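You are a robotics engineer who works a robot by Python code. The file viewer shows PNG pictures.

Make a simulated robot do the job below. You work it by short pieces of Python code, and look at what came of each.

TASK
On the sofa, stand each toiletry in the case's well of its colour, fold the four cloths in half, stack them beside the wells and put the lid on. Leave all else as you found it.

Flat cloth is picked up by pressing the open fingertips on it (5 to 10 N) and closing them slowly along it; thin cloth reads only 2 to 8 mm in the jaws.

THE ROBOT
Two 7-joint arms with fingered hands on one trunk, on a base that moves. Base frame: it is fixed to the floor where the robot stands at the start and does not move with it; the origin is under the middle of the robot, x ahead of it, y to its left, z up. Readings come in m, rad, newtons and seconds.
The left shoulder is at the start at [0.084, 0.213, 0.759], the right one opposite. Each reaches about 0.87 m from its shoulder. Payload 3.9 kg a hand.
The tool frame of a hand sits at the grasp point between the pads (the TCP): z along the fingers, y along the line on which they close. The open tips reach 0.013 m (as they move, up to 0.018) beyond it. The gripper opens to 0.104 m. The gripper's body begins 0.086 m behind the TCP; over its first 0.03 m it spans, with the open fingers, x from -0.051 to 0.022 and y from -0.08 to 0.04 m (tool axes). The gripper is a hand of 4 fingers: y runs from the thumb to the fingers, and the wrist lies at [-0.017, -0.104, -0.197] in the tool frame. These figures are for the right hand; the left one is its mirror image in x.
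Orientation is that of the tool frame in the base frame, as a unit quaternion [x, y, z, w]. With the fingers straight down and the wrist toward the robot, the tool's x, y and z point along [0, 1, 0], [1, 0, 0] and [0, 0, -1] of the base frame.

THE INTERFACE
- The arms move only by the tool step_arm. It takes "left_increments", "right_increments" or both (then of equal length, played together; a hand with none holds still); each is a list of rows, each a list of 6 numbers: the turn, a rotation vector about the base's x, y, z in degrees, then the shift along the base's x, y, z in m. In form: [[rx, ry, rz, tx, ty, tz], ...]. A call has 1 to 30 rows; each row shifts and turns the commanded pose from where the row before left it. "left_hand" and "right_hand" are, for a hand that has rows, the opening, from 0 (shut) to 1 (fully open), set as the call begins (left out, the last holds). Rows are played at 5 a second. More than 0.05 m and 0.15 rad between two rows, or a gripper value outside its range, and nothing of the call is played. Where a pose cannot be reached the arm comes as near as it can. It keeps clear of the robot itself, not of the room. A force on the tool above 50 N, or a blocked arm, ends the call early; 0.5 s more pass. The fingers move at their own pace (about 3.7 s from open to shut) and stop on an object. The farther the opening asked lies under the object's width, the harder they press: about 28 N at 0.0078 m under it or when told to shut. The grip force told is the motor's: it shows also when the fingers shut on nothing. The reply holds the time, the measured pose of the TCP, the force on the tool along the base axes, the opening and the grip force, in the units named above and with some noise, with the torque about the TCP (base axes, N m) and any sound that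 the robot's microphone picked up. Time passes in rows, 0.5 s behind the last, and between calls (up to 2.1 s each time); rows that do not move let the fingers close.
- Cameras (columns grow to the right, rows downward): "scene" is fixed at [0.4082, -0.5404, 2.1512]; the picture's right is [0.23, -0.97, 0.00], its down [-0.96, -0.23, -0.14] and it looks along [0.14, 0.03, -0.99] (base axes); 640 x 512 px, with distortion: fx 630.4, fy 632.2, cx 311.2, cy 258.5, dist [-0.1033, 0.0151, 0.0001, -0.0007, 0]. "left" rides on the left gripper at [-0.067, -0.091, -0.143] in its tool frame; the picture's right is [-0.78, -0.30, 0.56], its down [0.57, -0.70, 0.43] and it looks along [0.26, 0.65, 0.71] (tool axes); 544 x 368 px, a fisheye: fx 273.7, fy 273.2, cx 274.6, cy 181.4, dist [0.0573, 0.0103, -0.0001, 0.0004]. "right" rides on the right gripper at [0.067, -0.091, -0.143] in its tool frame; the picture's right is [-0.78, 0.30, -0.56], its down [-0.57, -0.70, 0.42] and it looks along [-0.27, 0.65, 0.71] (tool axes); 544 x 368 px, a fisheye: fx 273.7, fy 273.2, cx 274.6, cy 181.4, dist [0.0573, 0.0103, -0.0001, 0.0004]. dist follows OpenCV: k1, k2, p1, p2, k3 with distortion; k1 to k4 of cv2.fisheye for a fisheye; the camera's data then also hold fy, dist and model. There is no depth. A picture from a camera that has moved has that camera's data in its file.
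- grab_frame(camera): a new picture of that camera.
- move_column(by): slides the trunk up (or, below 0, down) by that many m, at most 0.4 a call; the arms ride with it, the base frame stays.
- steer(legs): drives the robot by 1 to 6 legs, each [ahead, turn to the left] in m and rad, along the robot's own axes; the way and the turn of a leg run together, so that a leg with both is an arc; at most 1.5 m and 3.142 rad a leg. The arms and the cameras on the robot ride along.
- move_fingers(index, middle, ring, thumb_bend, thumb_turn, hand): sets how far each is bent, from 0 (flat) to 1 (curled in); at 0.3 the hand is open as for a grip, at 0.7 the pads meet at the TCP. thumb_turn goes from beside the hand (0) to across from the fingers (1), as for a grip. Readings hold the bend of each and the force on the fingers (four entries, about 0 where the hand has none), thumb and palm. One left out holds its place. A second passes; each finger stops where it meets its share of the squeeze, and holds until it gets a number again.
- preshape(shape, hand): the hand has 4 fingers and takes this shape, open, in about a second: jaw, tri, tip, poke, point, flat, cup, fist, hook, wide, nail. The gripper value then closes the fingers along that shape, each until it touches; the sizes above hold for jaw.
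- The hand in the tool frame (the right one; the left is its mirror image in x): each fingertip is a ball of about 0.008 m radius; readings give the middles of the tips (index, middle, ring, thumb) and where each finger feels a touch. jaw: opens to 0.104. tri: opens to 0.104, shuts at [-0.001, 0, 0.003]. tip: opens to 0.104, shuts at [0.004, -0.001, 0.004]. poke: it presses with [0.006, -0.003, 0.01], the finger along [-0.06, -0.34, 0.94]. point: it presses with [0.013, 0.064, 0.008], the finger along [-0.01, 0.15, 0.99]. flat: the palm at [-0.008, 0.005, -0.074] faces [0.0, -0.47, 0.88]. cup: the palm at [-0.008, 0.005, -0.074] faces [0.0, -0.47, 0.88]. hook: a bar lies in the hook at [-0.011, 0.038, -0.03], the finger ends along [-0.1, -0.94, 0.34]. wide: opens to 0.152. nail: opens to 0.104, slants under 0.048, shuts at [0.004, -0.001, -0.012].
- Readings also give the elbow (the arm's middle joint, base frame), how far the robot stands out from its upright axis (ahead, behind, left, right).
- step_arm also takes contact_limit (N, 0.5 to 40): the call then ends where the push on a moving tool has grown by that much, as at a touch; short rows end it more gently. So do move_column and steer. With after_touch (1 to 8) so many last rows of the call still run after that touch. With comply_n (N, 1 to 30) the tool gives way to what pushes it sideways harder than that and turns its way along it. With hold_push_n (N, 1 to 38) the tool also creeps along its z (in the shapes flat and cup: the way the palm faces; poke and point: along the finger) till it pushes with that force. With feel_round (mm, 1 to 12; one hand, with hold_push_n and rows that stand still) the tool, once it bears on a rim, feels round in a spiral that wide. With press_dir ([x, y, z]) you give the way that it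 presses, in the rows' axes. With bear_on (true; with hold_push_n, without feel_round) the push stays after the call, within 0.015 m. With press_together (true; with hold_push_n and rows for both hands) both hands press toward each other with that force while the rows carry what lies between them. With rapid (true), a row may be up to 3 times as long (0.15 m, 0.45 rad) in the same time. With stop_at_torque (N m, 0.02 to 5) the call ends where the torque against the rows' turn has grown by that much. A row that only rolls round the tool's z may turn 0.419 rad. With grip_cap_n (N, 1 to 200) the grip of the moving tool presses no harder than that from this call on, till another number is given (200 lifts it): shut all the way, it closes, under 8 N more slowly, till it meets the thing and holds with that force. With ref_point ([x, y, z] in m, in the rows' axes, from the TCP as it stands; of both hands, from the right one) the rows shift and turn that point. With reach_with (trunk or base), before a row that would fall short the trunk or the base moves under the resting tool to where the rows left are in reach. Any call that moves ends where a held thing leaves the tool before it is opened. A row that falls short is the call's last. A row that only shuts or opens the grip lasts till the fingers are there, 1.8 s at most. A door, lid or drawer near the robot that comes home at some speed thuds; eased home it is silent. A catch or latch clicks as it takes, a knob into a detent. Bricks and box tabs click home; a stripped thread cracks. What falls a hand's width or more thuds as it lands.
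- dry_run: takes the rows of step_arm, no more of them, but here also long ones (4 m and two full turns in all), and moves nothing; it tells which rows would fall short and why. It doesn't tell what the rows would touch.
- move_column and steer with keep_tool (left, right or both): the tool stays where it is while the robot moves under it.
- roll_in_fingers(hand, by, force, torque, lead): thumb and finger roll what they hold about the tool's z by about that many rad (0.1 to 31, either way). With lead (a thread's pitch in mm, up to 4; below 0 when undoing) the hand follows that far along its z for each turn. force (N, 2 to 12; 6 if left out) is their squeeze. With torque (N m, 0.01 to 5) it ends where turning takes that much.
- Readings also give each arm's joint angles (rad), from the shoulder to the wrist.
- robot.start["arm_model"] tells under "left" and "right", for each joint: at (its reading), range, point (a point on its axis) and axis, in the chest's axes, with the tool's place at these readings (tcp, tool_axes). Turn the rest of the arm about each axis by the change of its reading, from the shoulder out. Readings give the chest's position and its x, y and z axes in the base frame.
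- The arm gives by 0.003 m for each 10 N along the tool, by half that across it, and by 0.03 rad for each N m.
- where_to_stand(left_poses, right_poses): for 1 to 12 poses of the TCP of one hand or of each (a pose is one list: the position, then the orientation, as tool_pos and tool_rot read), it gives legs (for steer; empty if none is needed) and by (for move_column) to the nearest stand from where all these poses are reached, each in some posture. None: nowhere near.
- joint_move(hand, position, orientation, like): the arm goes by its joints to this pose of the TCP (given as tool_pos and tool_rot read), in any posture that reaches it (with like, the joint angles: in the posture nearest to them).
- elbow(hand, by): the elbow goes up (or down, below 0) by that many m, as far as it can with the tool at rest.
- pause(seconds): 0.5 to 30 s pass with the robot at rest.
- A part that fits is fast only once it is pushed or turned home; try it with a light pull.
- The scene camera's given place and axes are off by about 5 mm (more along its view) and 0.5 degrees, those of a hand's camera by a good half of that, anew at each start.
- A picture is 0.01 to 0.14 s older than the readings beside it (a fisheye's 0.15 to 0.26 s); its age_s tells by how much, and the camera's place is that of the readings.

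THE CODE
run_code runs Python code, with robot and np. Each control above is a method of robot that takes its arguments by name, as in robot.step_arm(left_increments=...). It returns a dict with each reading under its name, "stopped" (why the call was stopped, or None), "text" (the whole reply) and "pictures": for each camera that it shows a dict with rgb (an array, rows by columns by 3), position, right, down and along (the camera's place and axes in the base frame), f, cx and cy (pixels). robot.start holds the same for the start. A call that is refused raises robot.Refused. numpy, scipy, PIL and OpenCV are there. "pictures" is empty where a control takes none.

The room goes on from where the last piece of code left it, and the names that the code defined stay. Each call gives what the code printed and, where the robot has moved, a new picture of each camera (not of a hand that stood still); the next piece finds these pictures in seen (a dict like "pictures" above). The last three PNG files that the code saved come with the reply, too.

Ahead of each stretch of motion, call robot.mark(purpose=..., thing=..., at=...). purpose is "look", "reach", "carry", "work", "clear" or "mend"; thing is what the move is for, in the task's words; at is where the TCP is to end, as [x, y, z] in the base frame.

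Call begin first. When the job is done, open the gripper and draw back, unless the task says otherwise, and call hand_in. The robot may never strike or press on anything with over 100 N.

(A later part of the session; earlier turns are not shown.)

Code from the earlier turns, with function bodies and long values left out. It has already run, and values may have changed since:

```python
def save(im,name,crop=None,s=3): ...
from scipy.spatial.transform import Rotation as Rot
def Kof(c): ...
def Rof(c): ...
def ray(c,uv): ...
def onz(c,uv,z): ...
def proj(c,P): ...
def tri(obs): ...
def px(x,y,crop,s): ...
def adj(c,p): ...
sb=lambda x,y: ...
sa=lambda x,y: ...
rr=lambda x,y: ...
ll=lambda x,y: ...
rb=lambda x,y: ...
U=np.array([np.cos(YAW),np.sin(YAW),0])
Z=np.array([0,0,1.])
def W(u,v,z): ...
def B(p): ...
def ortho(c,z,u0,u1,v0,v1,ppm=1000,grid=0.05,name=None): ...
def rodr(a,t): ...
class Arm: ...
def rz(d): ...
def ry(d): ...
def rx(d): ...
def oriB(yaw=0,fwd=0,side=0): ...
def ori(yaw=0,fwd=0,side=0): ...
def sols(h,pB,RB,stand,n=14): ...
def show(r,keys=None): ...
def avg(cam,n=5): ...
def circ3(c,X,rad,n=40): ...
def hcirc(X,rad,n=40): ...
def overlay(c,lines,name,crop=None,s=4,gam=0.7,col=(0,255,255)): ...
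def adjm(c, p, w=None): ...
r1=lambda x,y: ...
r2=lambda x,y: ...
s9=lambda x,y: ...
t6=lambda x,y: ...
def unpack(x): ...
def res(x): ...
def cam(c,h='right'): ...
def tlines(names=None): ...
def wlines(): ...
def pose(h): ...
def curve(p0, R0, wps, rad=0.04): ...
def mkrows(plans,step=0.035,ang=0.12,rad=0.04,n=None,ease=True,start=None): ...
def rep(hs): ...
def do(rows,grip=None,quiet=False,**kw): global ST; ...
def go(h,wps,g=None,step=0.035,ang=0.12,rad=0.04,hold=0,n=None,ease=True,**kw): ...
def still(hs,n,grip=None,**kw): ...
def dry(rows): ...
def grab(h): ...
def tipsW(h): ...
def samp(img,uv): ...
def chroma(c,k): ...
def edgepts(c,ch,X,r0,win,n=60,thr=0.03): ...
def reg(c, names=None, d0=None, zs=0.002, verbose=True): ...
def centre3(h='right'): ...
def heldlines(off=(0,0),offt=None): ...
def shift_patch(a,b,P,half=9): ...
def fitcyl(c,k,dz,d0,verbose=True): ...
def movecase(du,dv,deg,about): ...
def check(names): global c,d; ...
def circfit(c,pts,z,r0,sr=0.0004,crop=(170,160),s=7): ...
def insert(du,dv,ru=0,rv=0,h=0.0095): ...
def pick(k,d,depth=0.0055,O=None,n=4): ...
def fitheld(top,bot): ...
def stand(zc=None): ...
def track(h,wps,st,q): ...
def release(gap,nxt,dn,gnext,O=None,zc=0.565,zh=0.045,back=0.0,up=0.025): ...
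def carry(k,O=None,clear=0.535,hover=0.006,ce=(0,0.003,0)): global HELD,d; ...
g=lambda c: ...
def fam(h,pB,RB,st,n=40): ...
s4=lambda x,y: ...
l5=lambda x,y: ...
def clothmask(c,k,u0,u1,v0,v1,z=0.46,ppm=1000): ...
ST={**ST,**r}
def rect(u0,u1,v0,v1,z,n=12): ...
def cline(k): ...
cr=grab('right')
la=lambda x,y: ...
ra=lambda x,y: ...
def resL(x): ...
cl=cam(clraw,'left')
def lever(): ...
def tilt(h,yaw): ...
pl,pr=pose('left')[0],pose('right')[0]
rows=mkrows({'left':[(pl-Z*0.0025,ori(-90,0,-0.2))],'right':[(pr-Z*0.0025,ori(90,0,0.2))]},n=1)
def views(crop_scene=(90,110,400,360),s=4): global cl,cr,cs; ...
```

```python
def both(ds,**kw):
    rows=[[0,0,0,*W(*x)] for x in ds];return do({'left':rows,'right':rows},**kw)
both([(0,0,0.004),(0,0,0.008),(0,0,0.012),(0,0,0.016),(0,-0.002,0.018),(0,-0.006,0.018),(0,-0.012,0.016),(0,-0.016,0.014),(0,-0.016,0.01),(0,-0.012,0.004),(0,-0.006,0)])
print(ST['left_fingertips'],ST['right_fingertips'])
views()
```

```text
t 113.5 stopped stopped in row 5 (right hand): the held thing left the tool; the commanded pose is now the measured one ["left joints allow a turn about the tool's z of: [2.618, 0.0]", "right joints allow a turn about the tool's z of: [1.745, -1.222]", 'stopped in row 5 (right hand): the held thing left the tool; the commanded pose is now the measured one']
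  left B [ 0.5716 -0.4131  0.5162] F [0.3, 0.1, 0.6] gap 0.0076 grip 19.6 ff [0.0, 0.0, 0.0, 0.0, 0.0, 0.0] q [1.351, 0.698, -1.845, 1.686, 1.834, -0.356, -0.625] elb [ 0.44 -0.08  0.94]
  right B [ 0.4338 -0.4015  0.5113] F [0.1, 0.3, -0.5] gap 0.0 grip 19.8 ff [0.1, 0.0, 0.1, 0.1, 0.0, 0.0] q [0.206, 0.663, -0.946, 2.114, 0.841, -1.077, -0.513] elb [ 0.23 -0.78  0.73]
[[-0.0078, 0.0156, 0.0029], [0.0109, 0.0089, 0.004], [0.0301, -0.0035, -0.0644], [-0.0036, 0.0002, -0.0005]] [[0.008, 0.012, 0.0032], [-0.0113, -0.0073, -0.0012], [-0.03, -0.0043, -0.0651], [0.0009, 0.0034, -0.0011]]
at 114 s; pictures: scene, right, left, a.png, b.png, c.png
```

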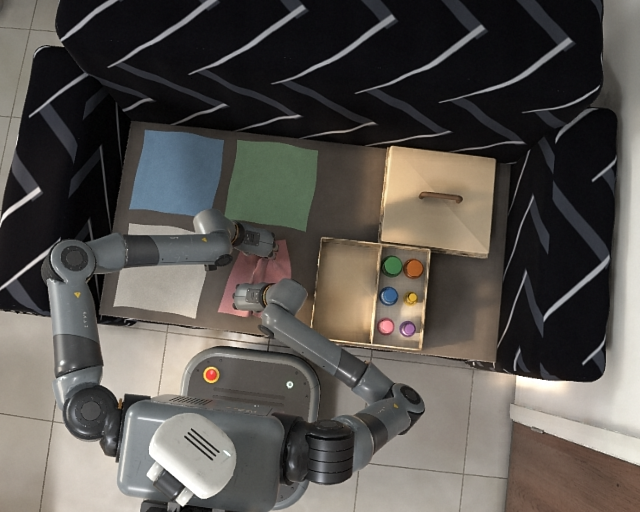

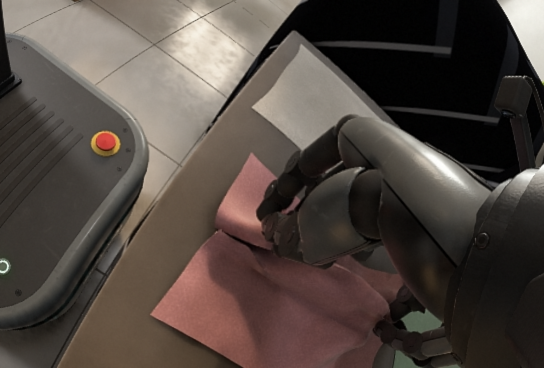

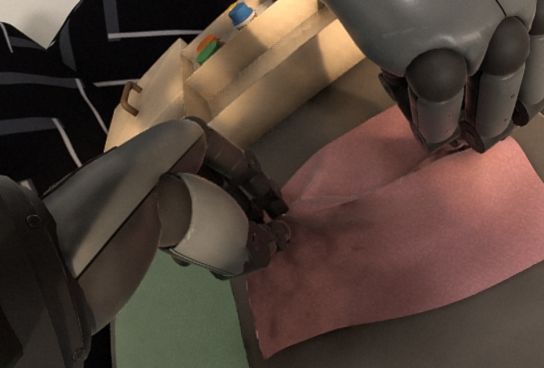

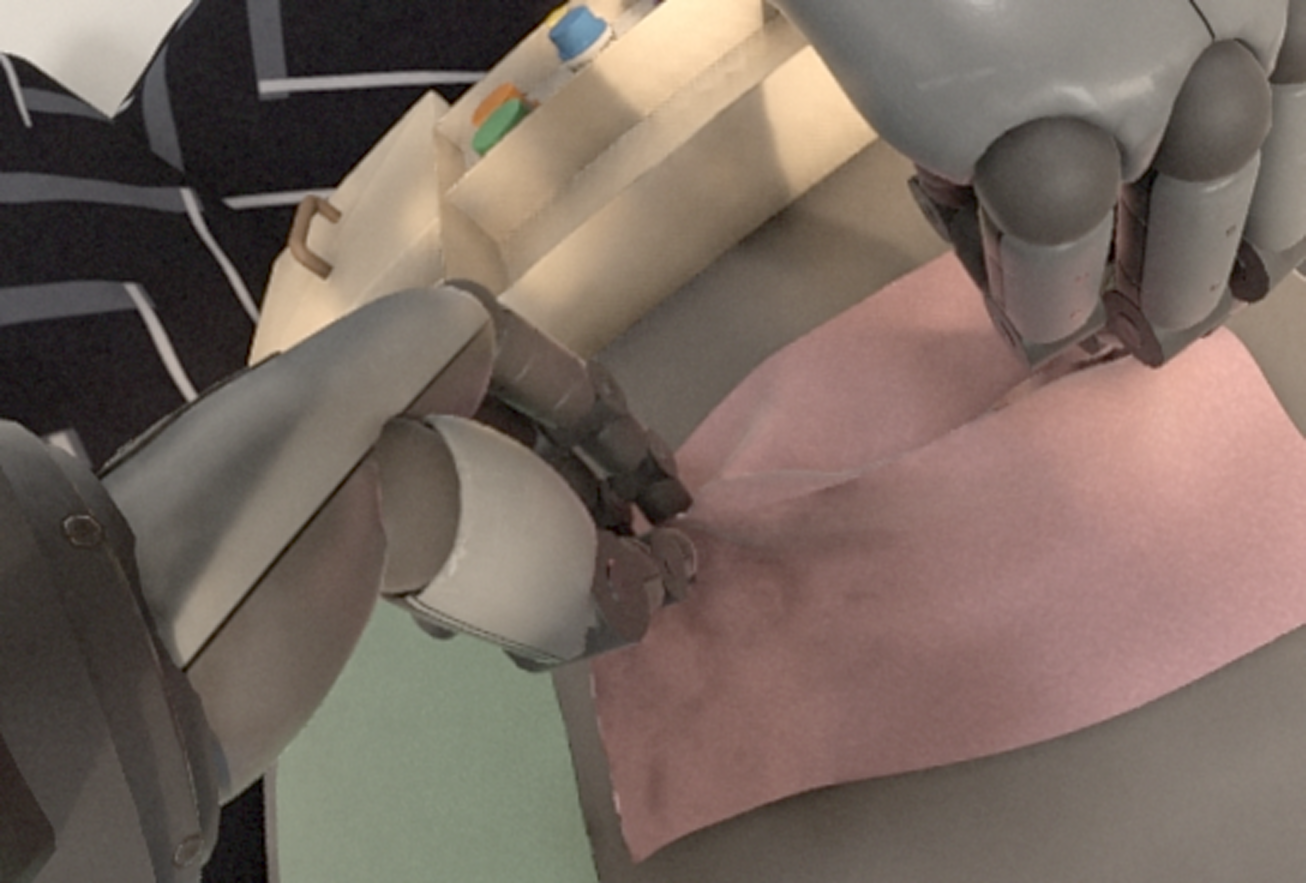

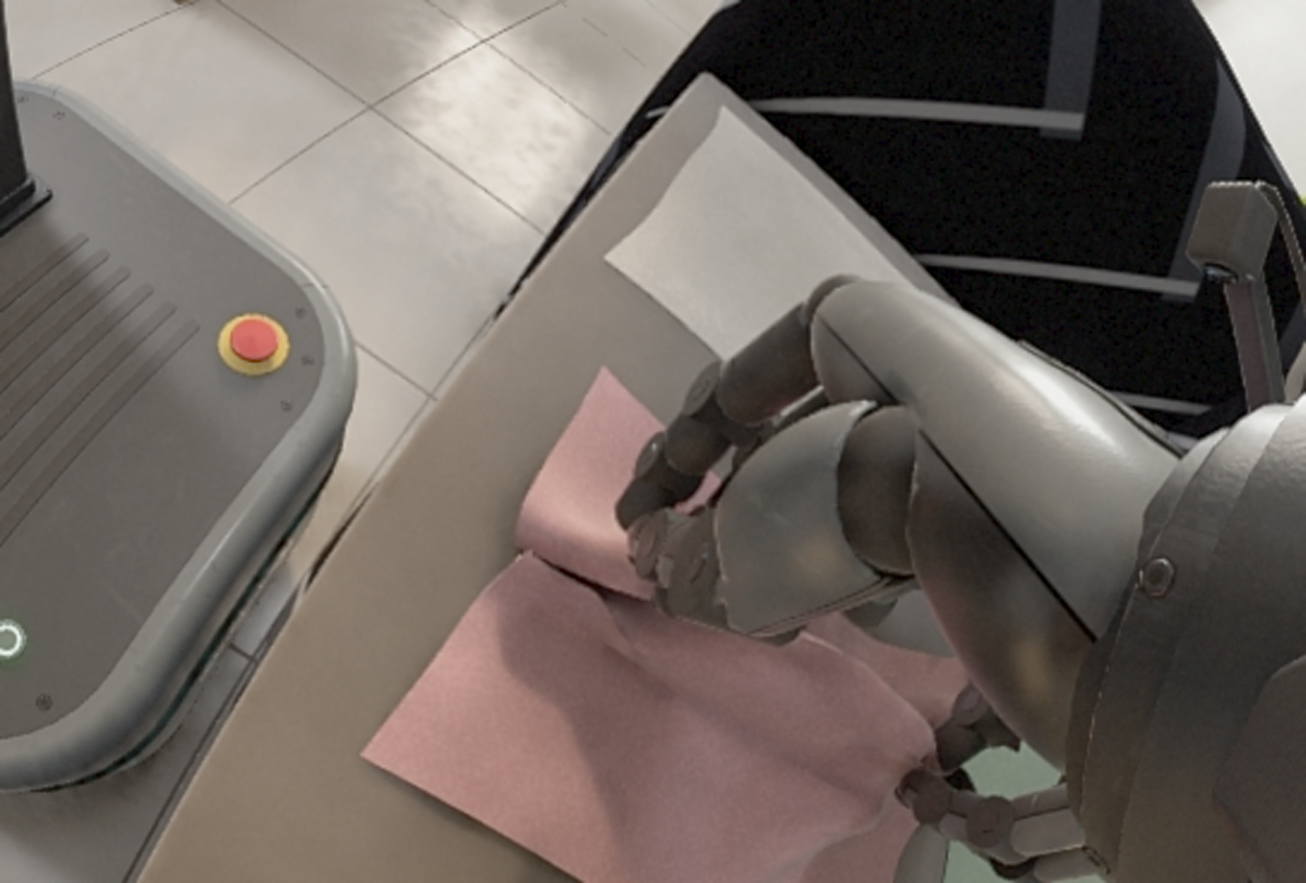

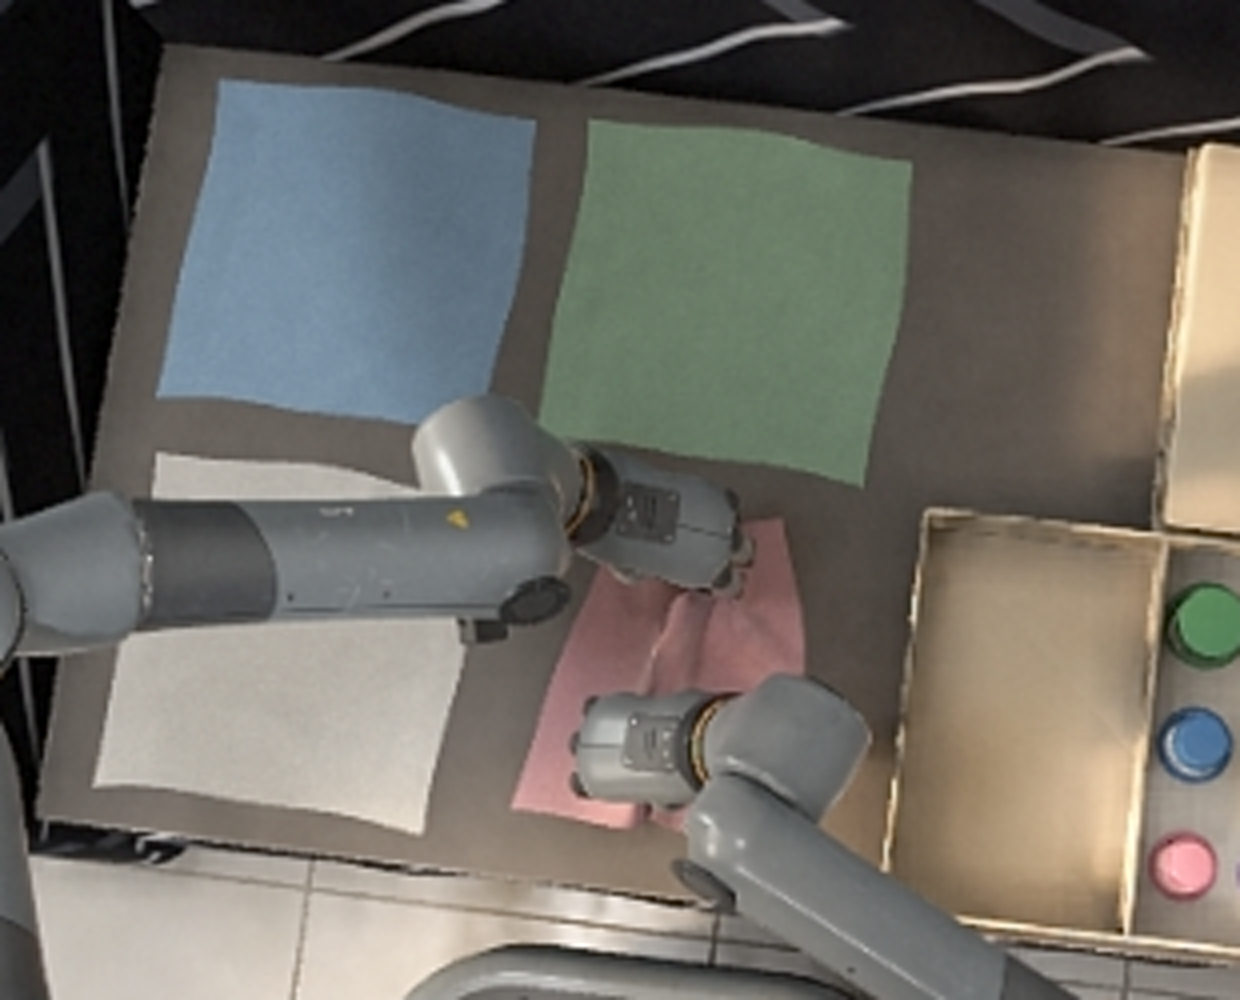

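```python
cr=cam(avg('right'),'right');cl=cam(avg('left'),'left');cs=cam(avg('scene'),'scene')
overlay(cr,[circ3(cr,t,0.008) for t in tipsW('right')[[0,1,3]]],'a.png',(140,140,430,368),5,0.55)
overlay(cl,[circ3(cl,t,0.008) for t in tipsW('left')[[0,1,3]]],'b.png',(230,80,544,368),4.5,0.55)
ortho(cs,0.465,0.34,0.68,-0.56,-0.26,3000,0.02,'c.png');
```

```text
at 114 s; pictures: a.png, b.png, c.png
```

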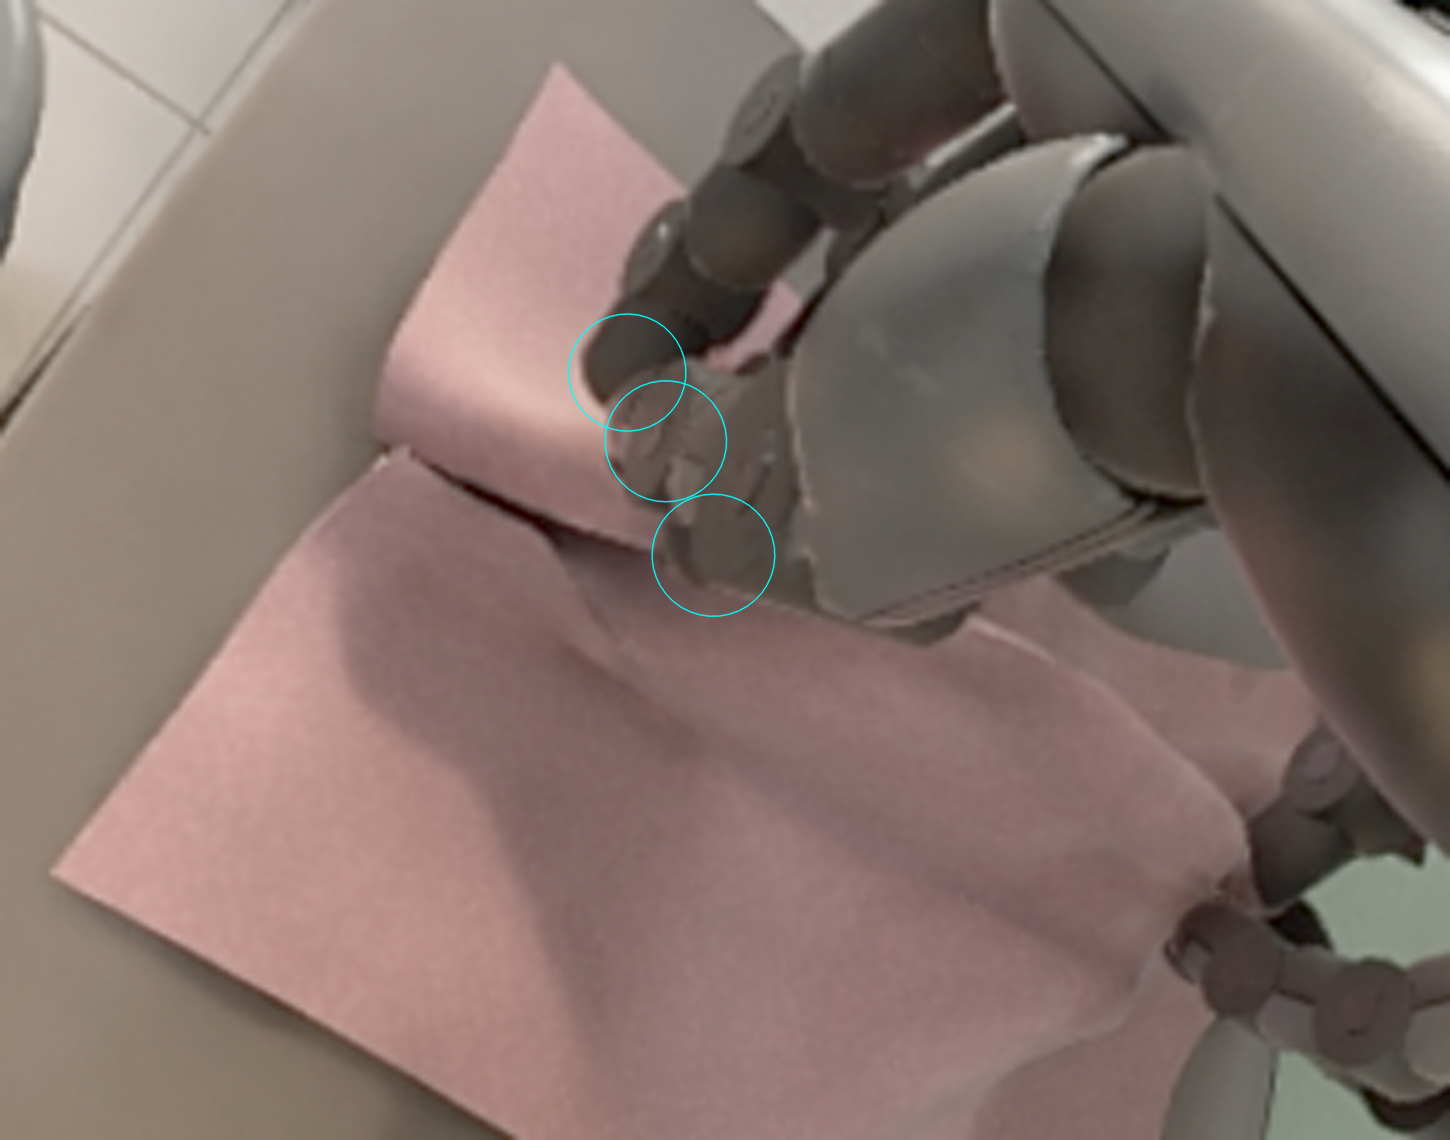

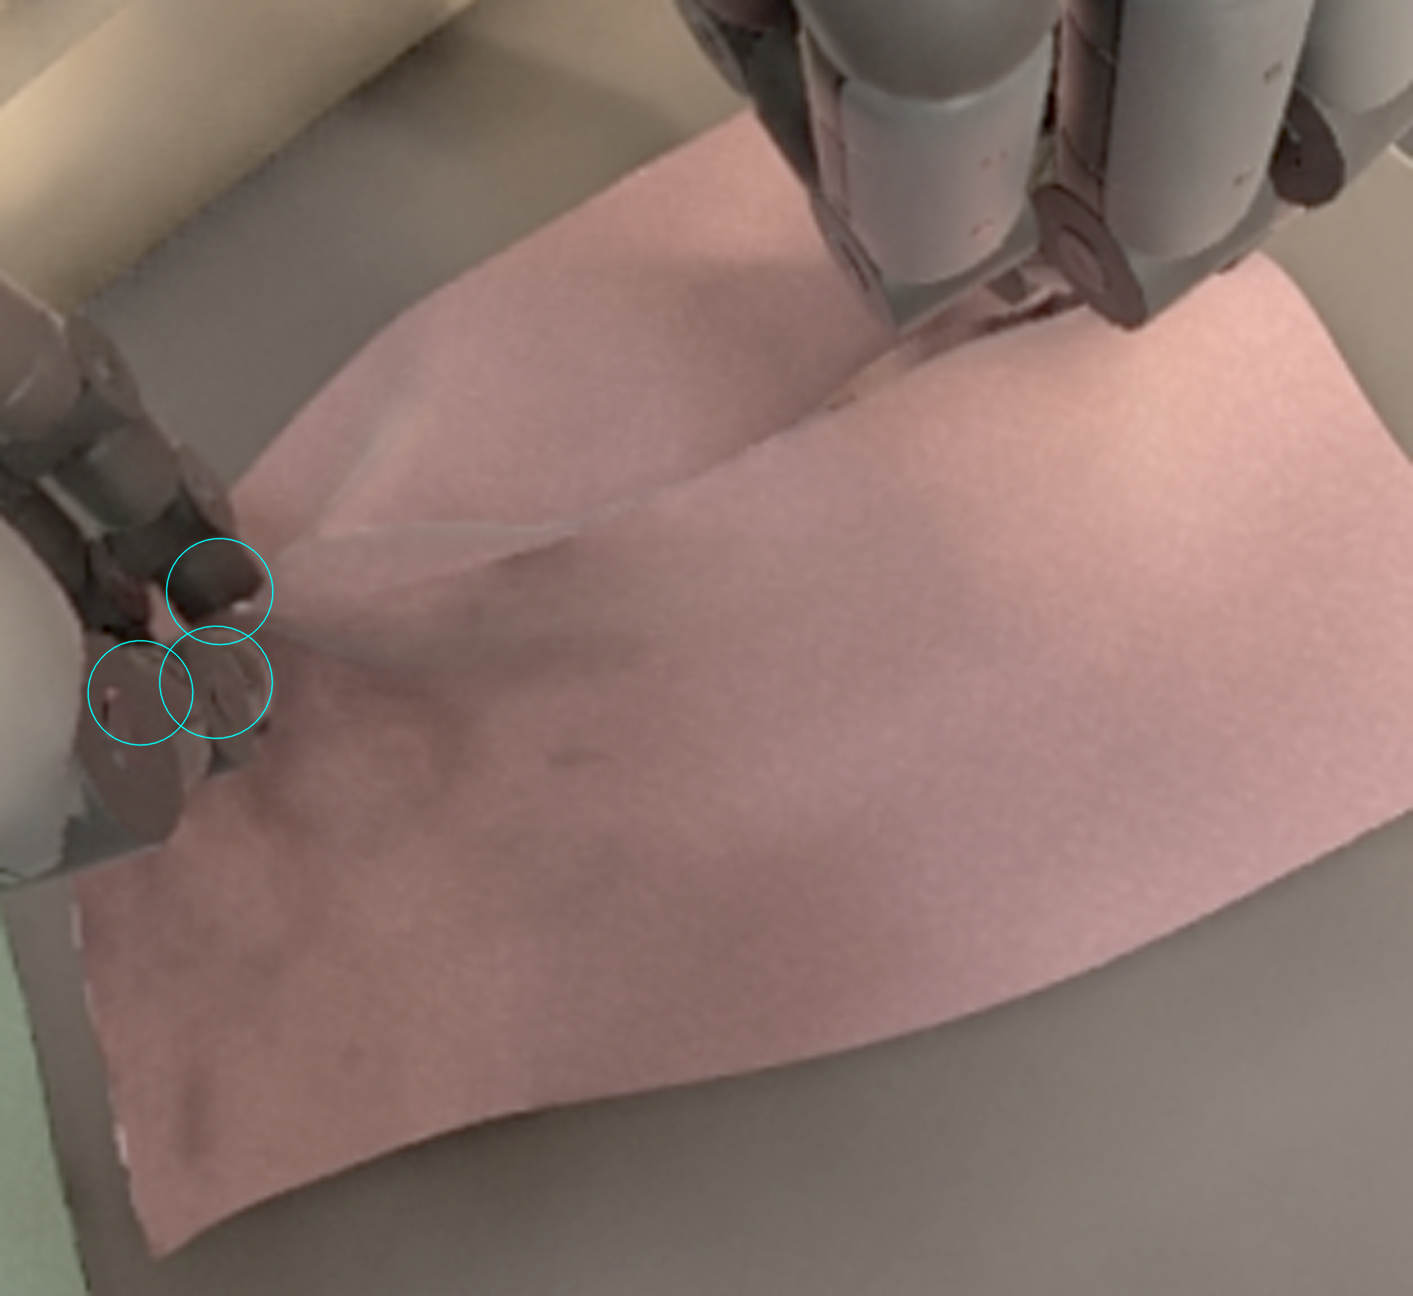

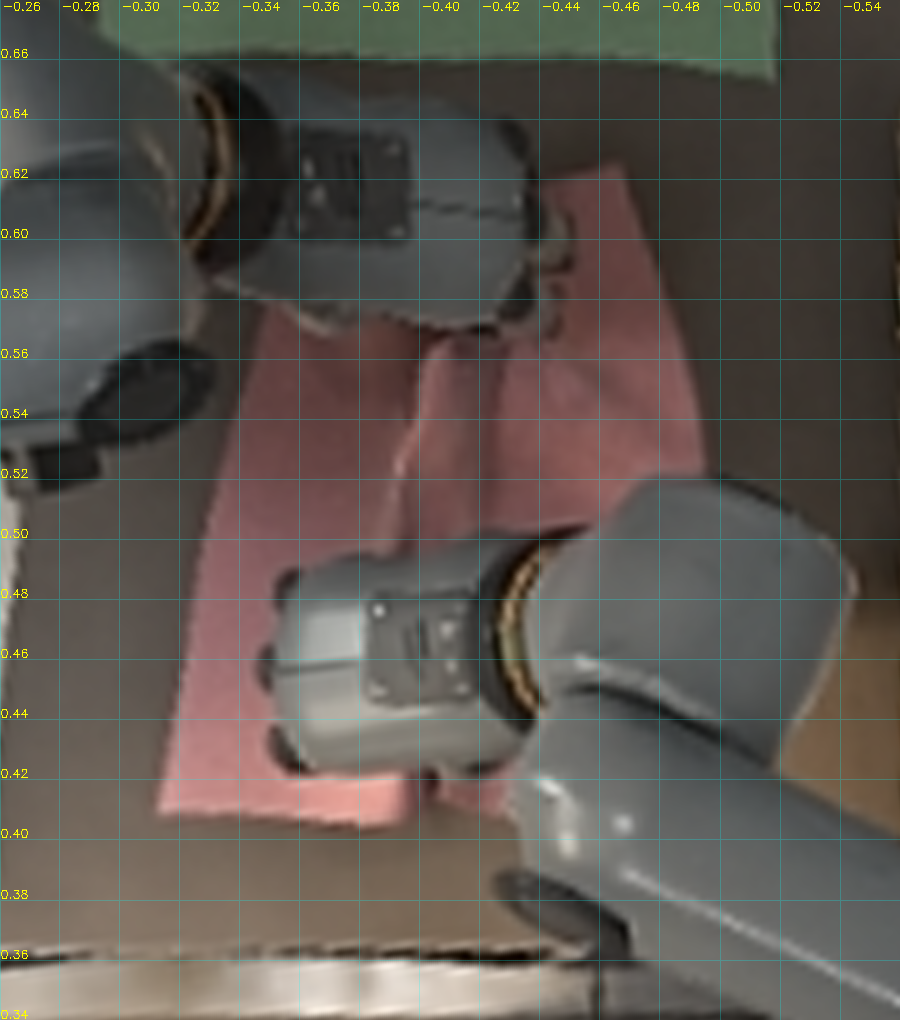

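```python
a5=lambda x,y:px(x,y,(140,140),5)
NL=B(onz(cr,a5(558,62),0.457));NR=B(onz(cr,a5(50,875),0.457));print(NL,NR,(NL+NR)/2,B(onz(cr,a5(385,450),0.458)))
vm=(NL[1]+NR[1])/2-0.001
robot.mark(purpose='mend',thing='pink cloth',at=list(W(0.447,vm,0.472)))
go('right',[(W(0.442,vm,0.508),ori(90,0,0.5)),(W(0.447,vm,0.50),ori(90,0,0.5))],g=0.45,n=6,hold=2)
print(ST['right_fingertips'])
go('right',[(W(0.447,vm,0.4745),ori(90,0,0.5))],step=0.012)
cr=grab('right');cl=grab('left')
overlay(cr,[circ3(cr,t,0.008) for t in tipsW('right')[[0,1,3]]],'a.png',(120,120,430,368),4.5,0.55)
overlay(cl,[],'b.png',(230,40,544,368),4,0.55)
```

```text
[ 0.4066 -0.302   0.457 ] [ 0.3981 -0.4762  0.457 ] [ 0.4023 -0.3891  0.457 ] [ 0.4124 -0.3945  0.458 ]
t 115.6 stopped None ["right joints allow a turn about the tool's z of: [1.745, -1.047]"]
  right B [ 0.4472 -0.3902  0.5001] F [0.0, 0.2, -0.5] gap 0.0467 grip 0.0 ff [0.0, 0.0, 0.0, 0.0, 0.1, 0.0] q [0.234, 0.621, -0.956, 2.039, 0.855, -1.042, -0.543] elb [ 0.24 -0.77  0.72]
[[0.0103, 0.0311, 0.0042], [-0.0112, 0.0325, 0.0038], [-0.0306, -0.0073, -0.0539], [0.0003, -0.0323, 0.0027]]
t 116.7 stopped None ["right joints allow a turn about the tool's z of: [1.571, -1.047]"]
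  right B [ 0.4467 -0.3901  0.4749] F [0.1, 0.3, -0.5] gap 0.0467 grip 0.1 ff [0.1, 0.0, 0.0, 0.0, 0.1, 0.1] q [0.236, 0.6, -0.979, 1.962, 0.867, -1.0, -0.59] elb [ 0.24 -0.76  0.72]
at 117 s; pictures: scene, right, a.png, b.png
```

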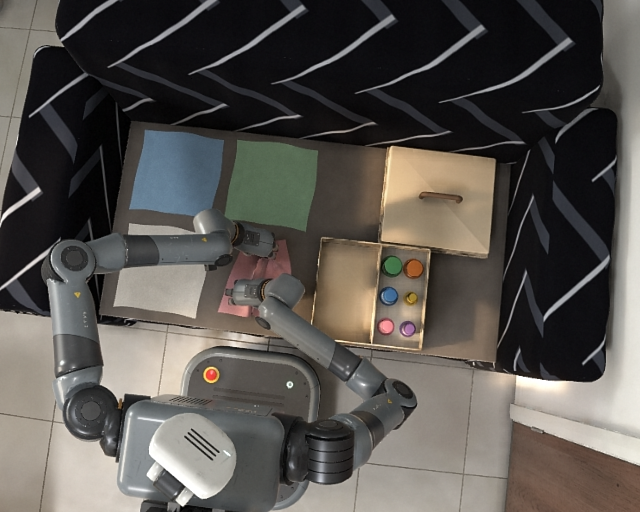

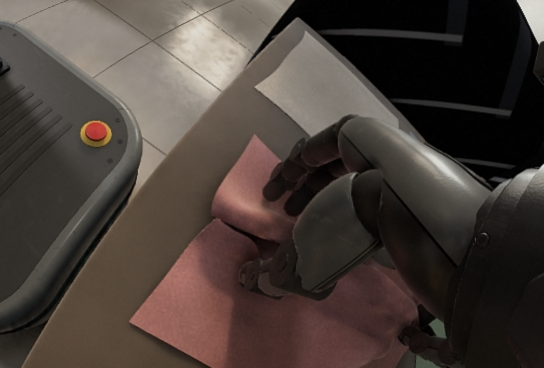

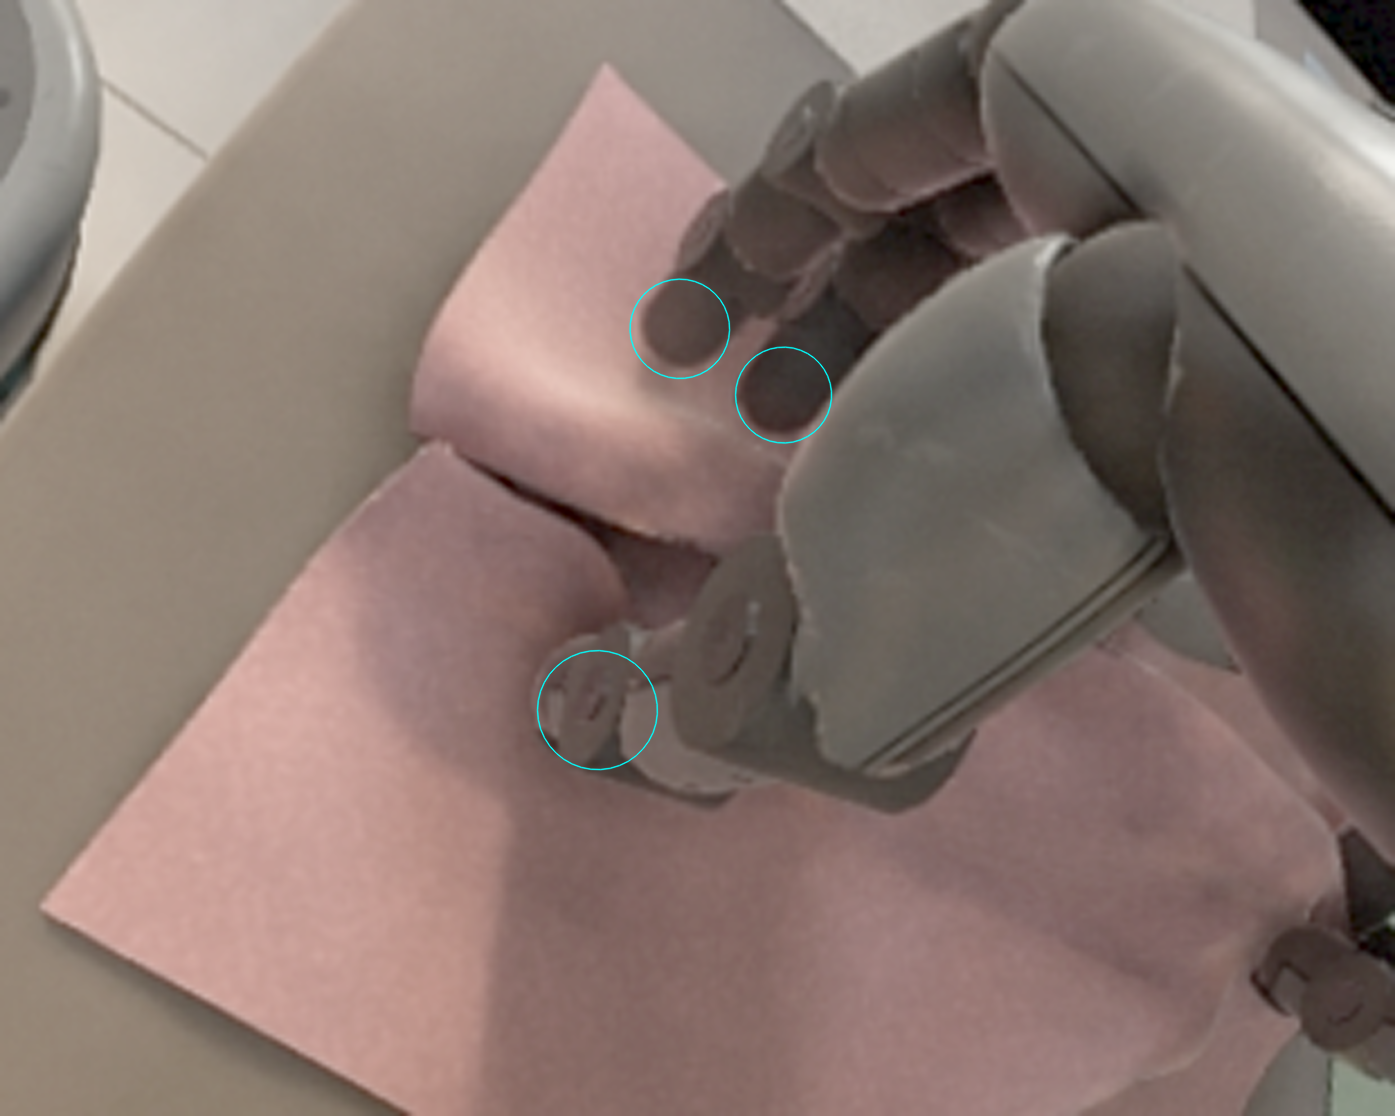

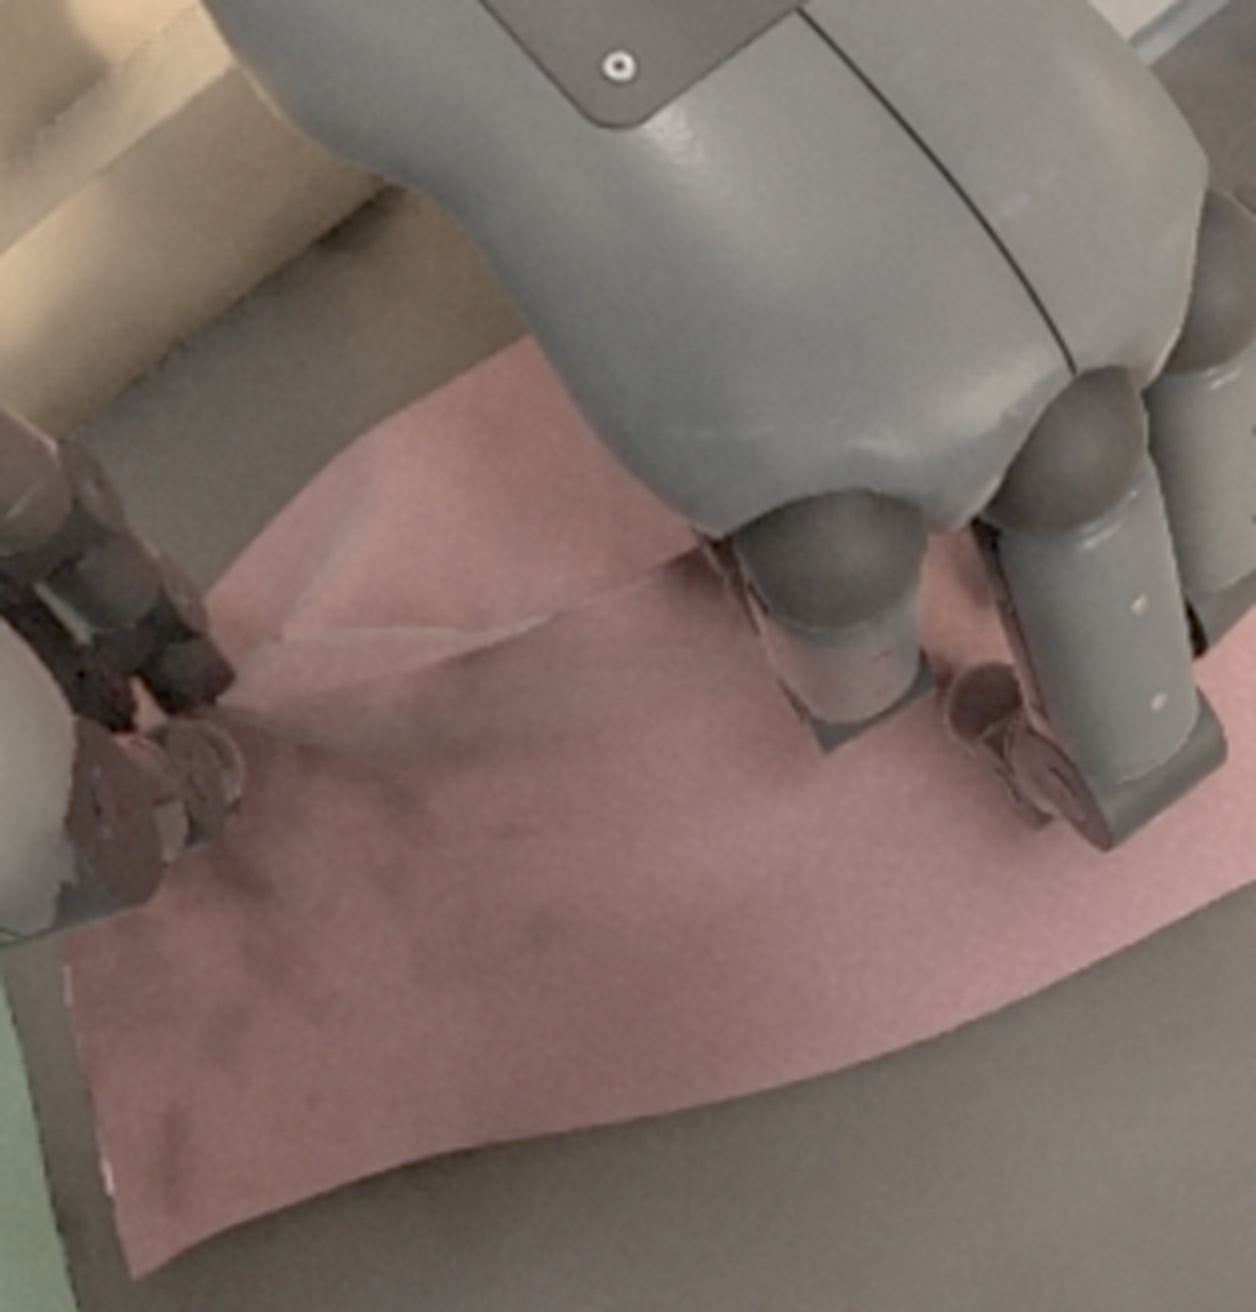

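```python
do({'right':[[0,0,0,0,0,-0.002]]+[[0]*6]*3},hold_push_n=5);lever()
still(['right'],11,{'right':0},hold_push_n=5,grip_cap_n=14)
print(ST['right_fingertips'])
cr=grab('right')
overlay(cr,[],'b.png',(120,120,430,368),4.5,0.55)
do({'right':[[0,0,0,0,0,z] for z in(0.003,0.006,0.008,0.008,0.008,0.006)]})
print(ST['right_fingertips'])
cr=grab('right')
overlay(cr,[],'a.png',(120,120,430,368),4.5,0.55)
```

```text
t 117.9 stopped None ["right joints allow a turn about the tool's z of: [1.571, -1.047]"]
  right B [ 0.4469 -0.3897  0.4719] F [-1.1, 0.4, 3.4] gap 0.0481 grip 0.0 ff [0.1, 0.0, 0.0, 0.0, 0.0, 0.1] q [0.236, 0.599, -0.983, 1.953, 0.869, -0.991, -0.595] elb [ 0.24 -0.76  0.72]
lever v,u,Fz {'left': (0.029, -0.077, 0.5), 'right': (-0.003, -0.0, 3.4)}
t 122.5 stopped None ["right joints allow a turn about the tool's z of: [1.571, -1.047]"]
  right B [ 0.4477 -0.3906  0.4724] F [0.7, -1.8, 5.0] gap 0.0 grip 14.0 ff [0.0, 0.1, 0.1, 0.0, 0.0, 0.1] q [0.236, 0.6, -0.981, 1.955, 0.869, -0.99, -0.595] elb [ 0.24 -0.76  0.72]
[[0.0074, -0.0018, 0.003], [-0.011, -0.0026, 0.0025], [-0.0308, -0.0049, -0.0649], [-0.0003, -0.0171, 0.004]]
t 124.1 stopped None ["right joints allow a turn about the tool's z of: [1.745, -1.047]"]
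  right B [ 0.4473 -0.3904  0.5094] F [0.0, 0.3, -0.7] gap 0.0 grip 13.4 ff [0.0, 0.0, 0.1, 0.0, 0.1, 0.1] q [0.248, 0.634, -0.949, 2.058, 0.881, -1.056, -0.536] elb [ 0.25 -0.77  0.73]
[[0.0074, -0.0018, 0.003], [-0.011, -0.0026, 0.0025], [-0.0308, -0.0049, -0.0649], [-0.0003, -0.0171, 0.004]]
at 125 s; pictures: scene, right, b.png, a.png
```

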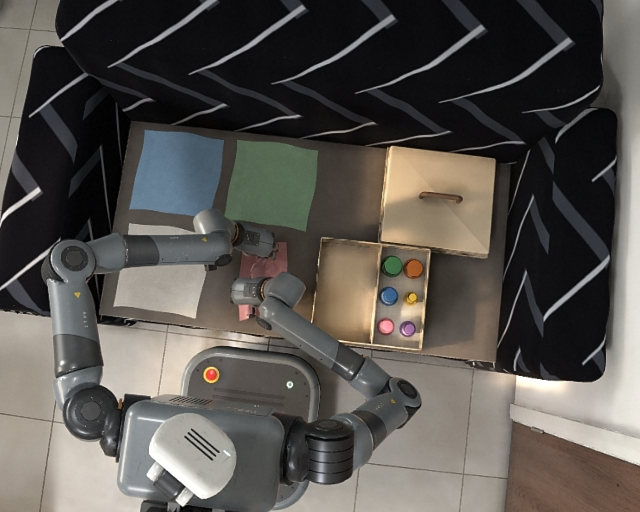

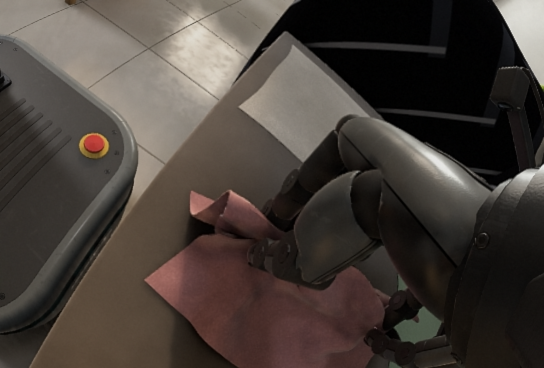

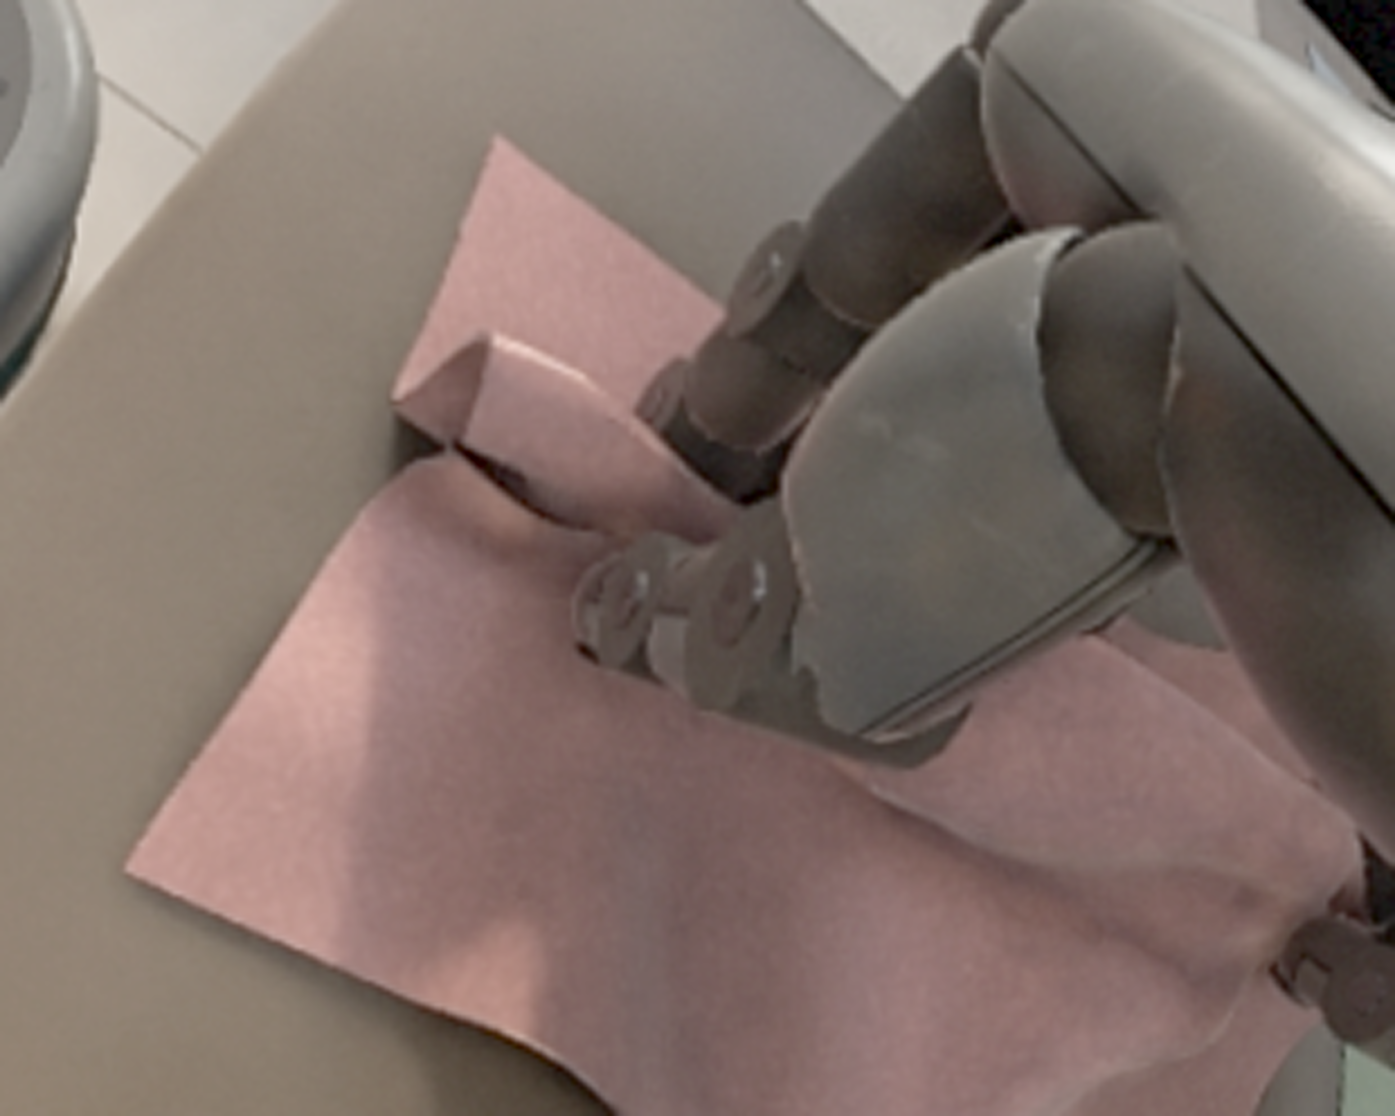

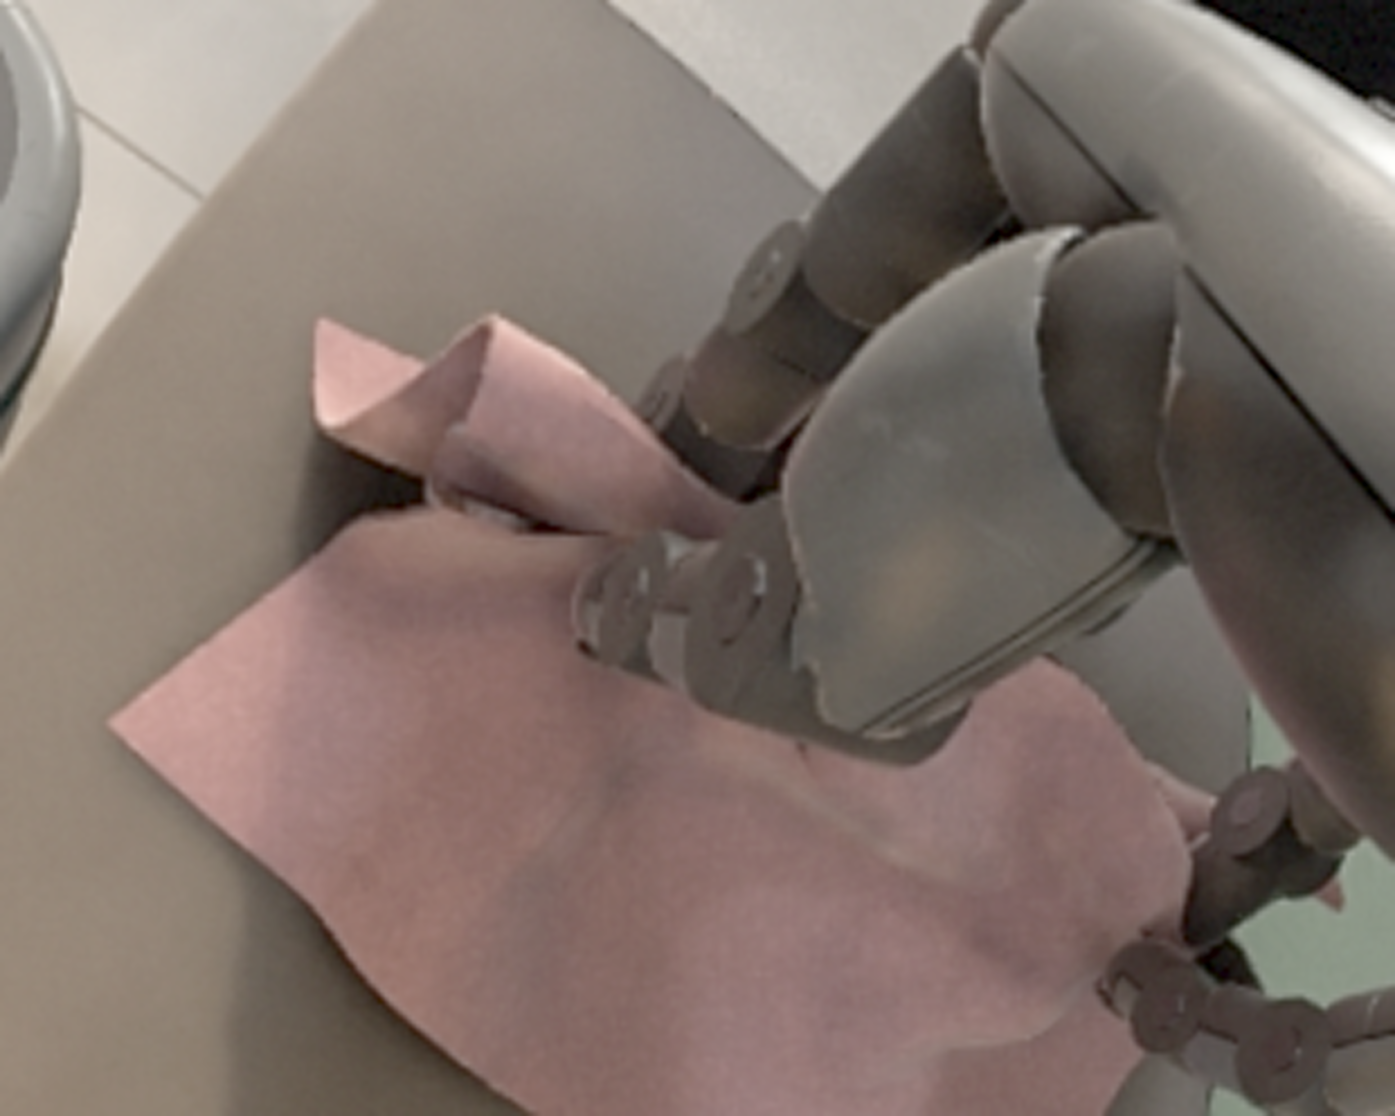

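```python
robot.mark(purpose='work',thing='pink cloth',at=list(W(0.503,-0.40,0.49)))
pl,pr=B(pose('left')[0]),B(pose('right')[0])
rows=mkrows({'left':[(W(0.571,-0.42,0.56),None),(W(0.571,-0.46,0.585),None)],'right':[(W(0.445,-0.404,0.556),None),(W(0.443,-0.448,0.581),None)]},step=0.016)
do(rows)
print(ST['left_fingertips'],ST['right_fingertips'])
views((150,200,350,350),6)
```

```text
t 126.6 stopped None ["left joints allow a turn about the tool's z of: [2.618, 0.0]", "right joints allow a turn about the tool's z of: [2.269, -1.396]"]
  left B [ 0.5706 -0.46    0.5853] F [0.2, 0.1, 0.4] gap 0.0059 grip 19.9 ff [0.1, 0.1, 0.0, 0.0, 0.0, 0.0] q [1.525, 0.677, -1.843, 1.778, 1.81, -0.382, -0.419] elb [ 0.45 -0.1   0.98]
  right B [ 0.4432 -0.4476  0.5807] F [0.1, 0.5, -0.7] gap 0.0 grip 14.5 ff [0.1, 0.1, 0.1, 0.1, 0.0, 0.1] q [0.206, 0.845, -0.768, 2.307, 1.059, -1.15, -0.52] elb [ 0.23 -0.82  0.76]
[[-0.0078, 0.0156, 0.0029], [0.0109, 0.0089, 0.004], [0.0301, -0.0035, -0.0644], [-0.003, 0.0017, 0.0002]] [[0.0074, -0.0018, 0.003], [-0.011, -0.0026, 0.0025], [-0.0308, -0.0049, -0.0649], [-0.0003, -0.0171, 0.004]]
at 127 s; pictures: scene, right, left, a.png, b.png, c.png
```

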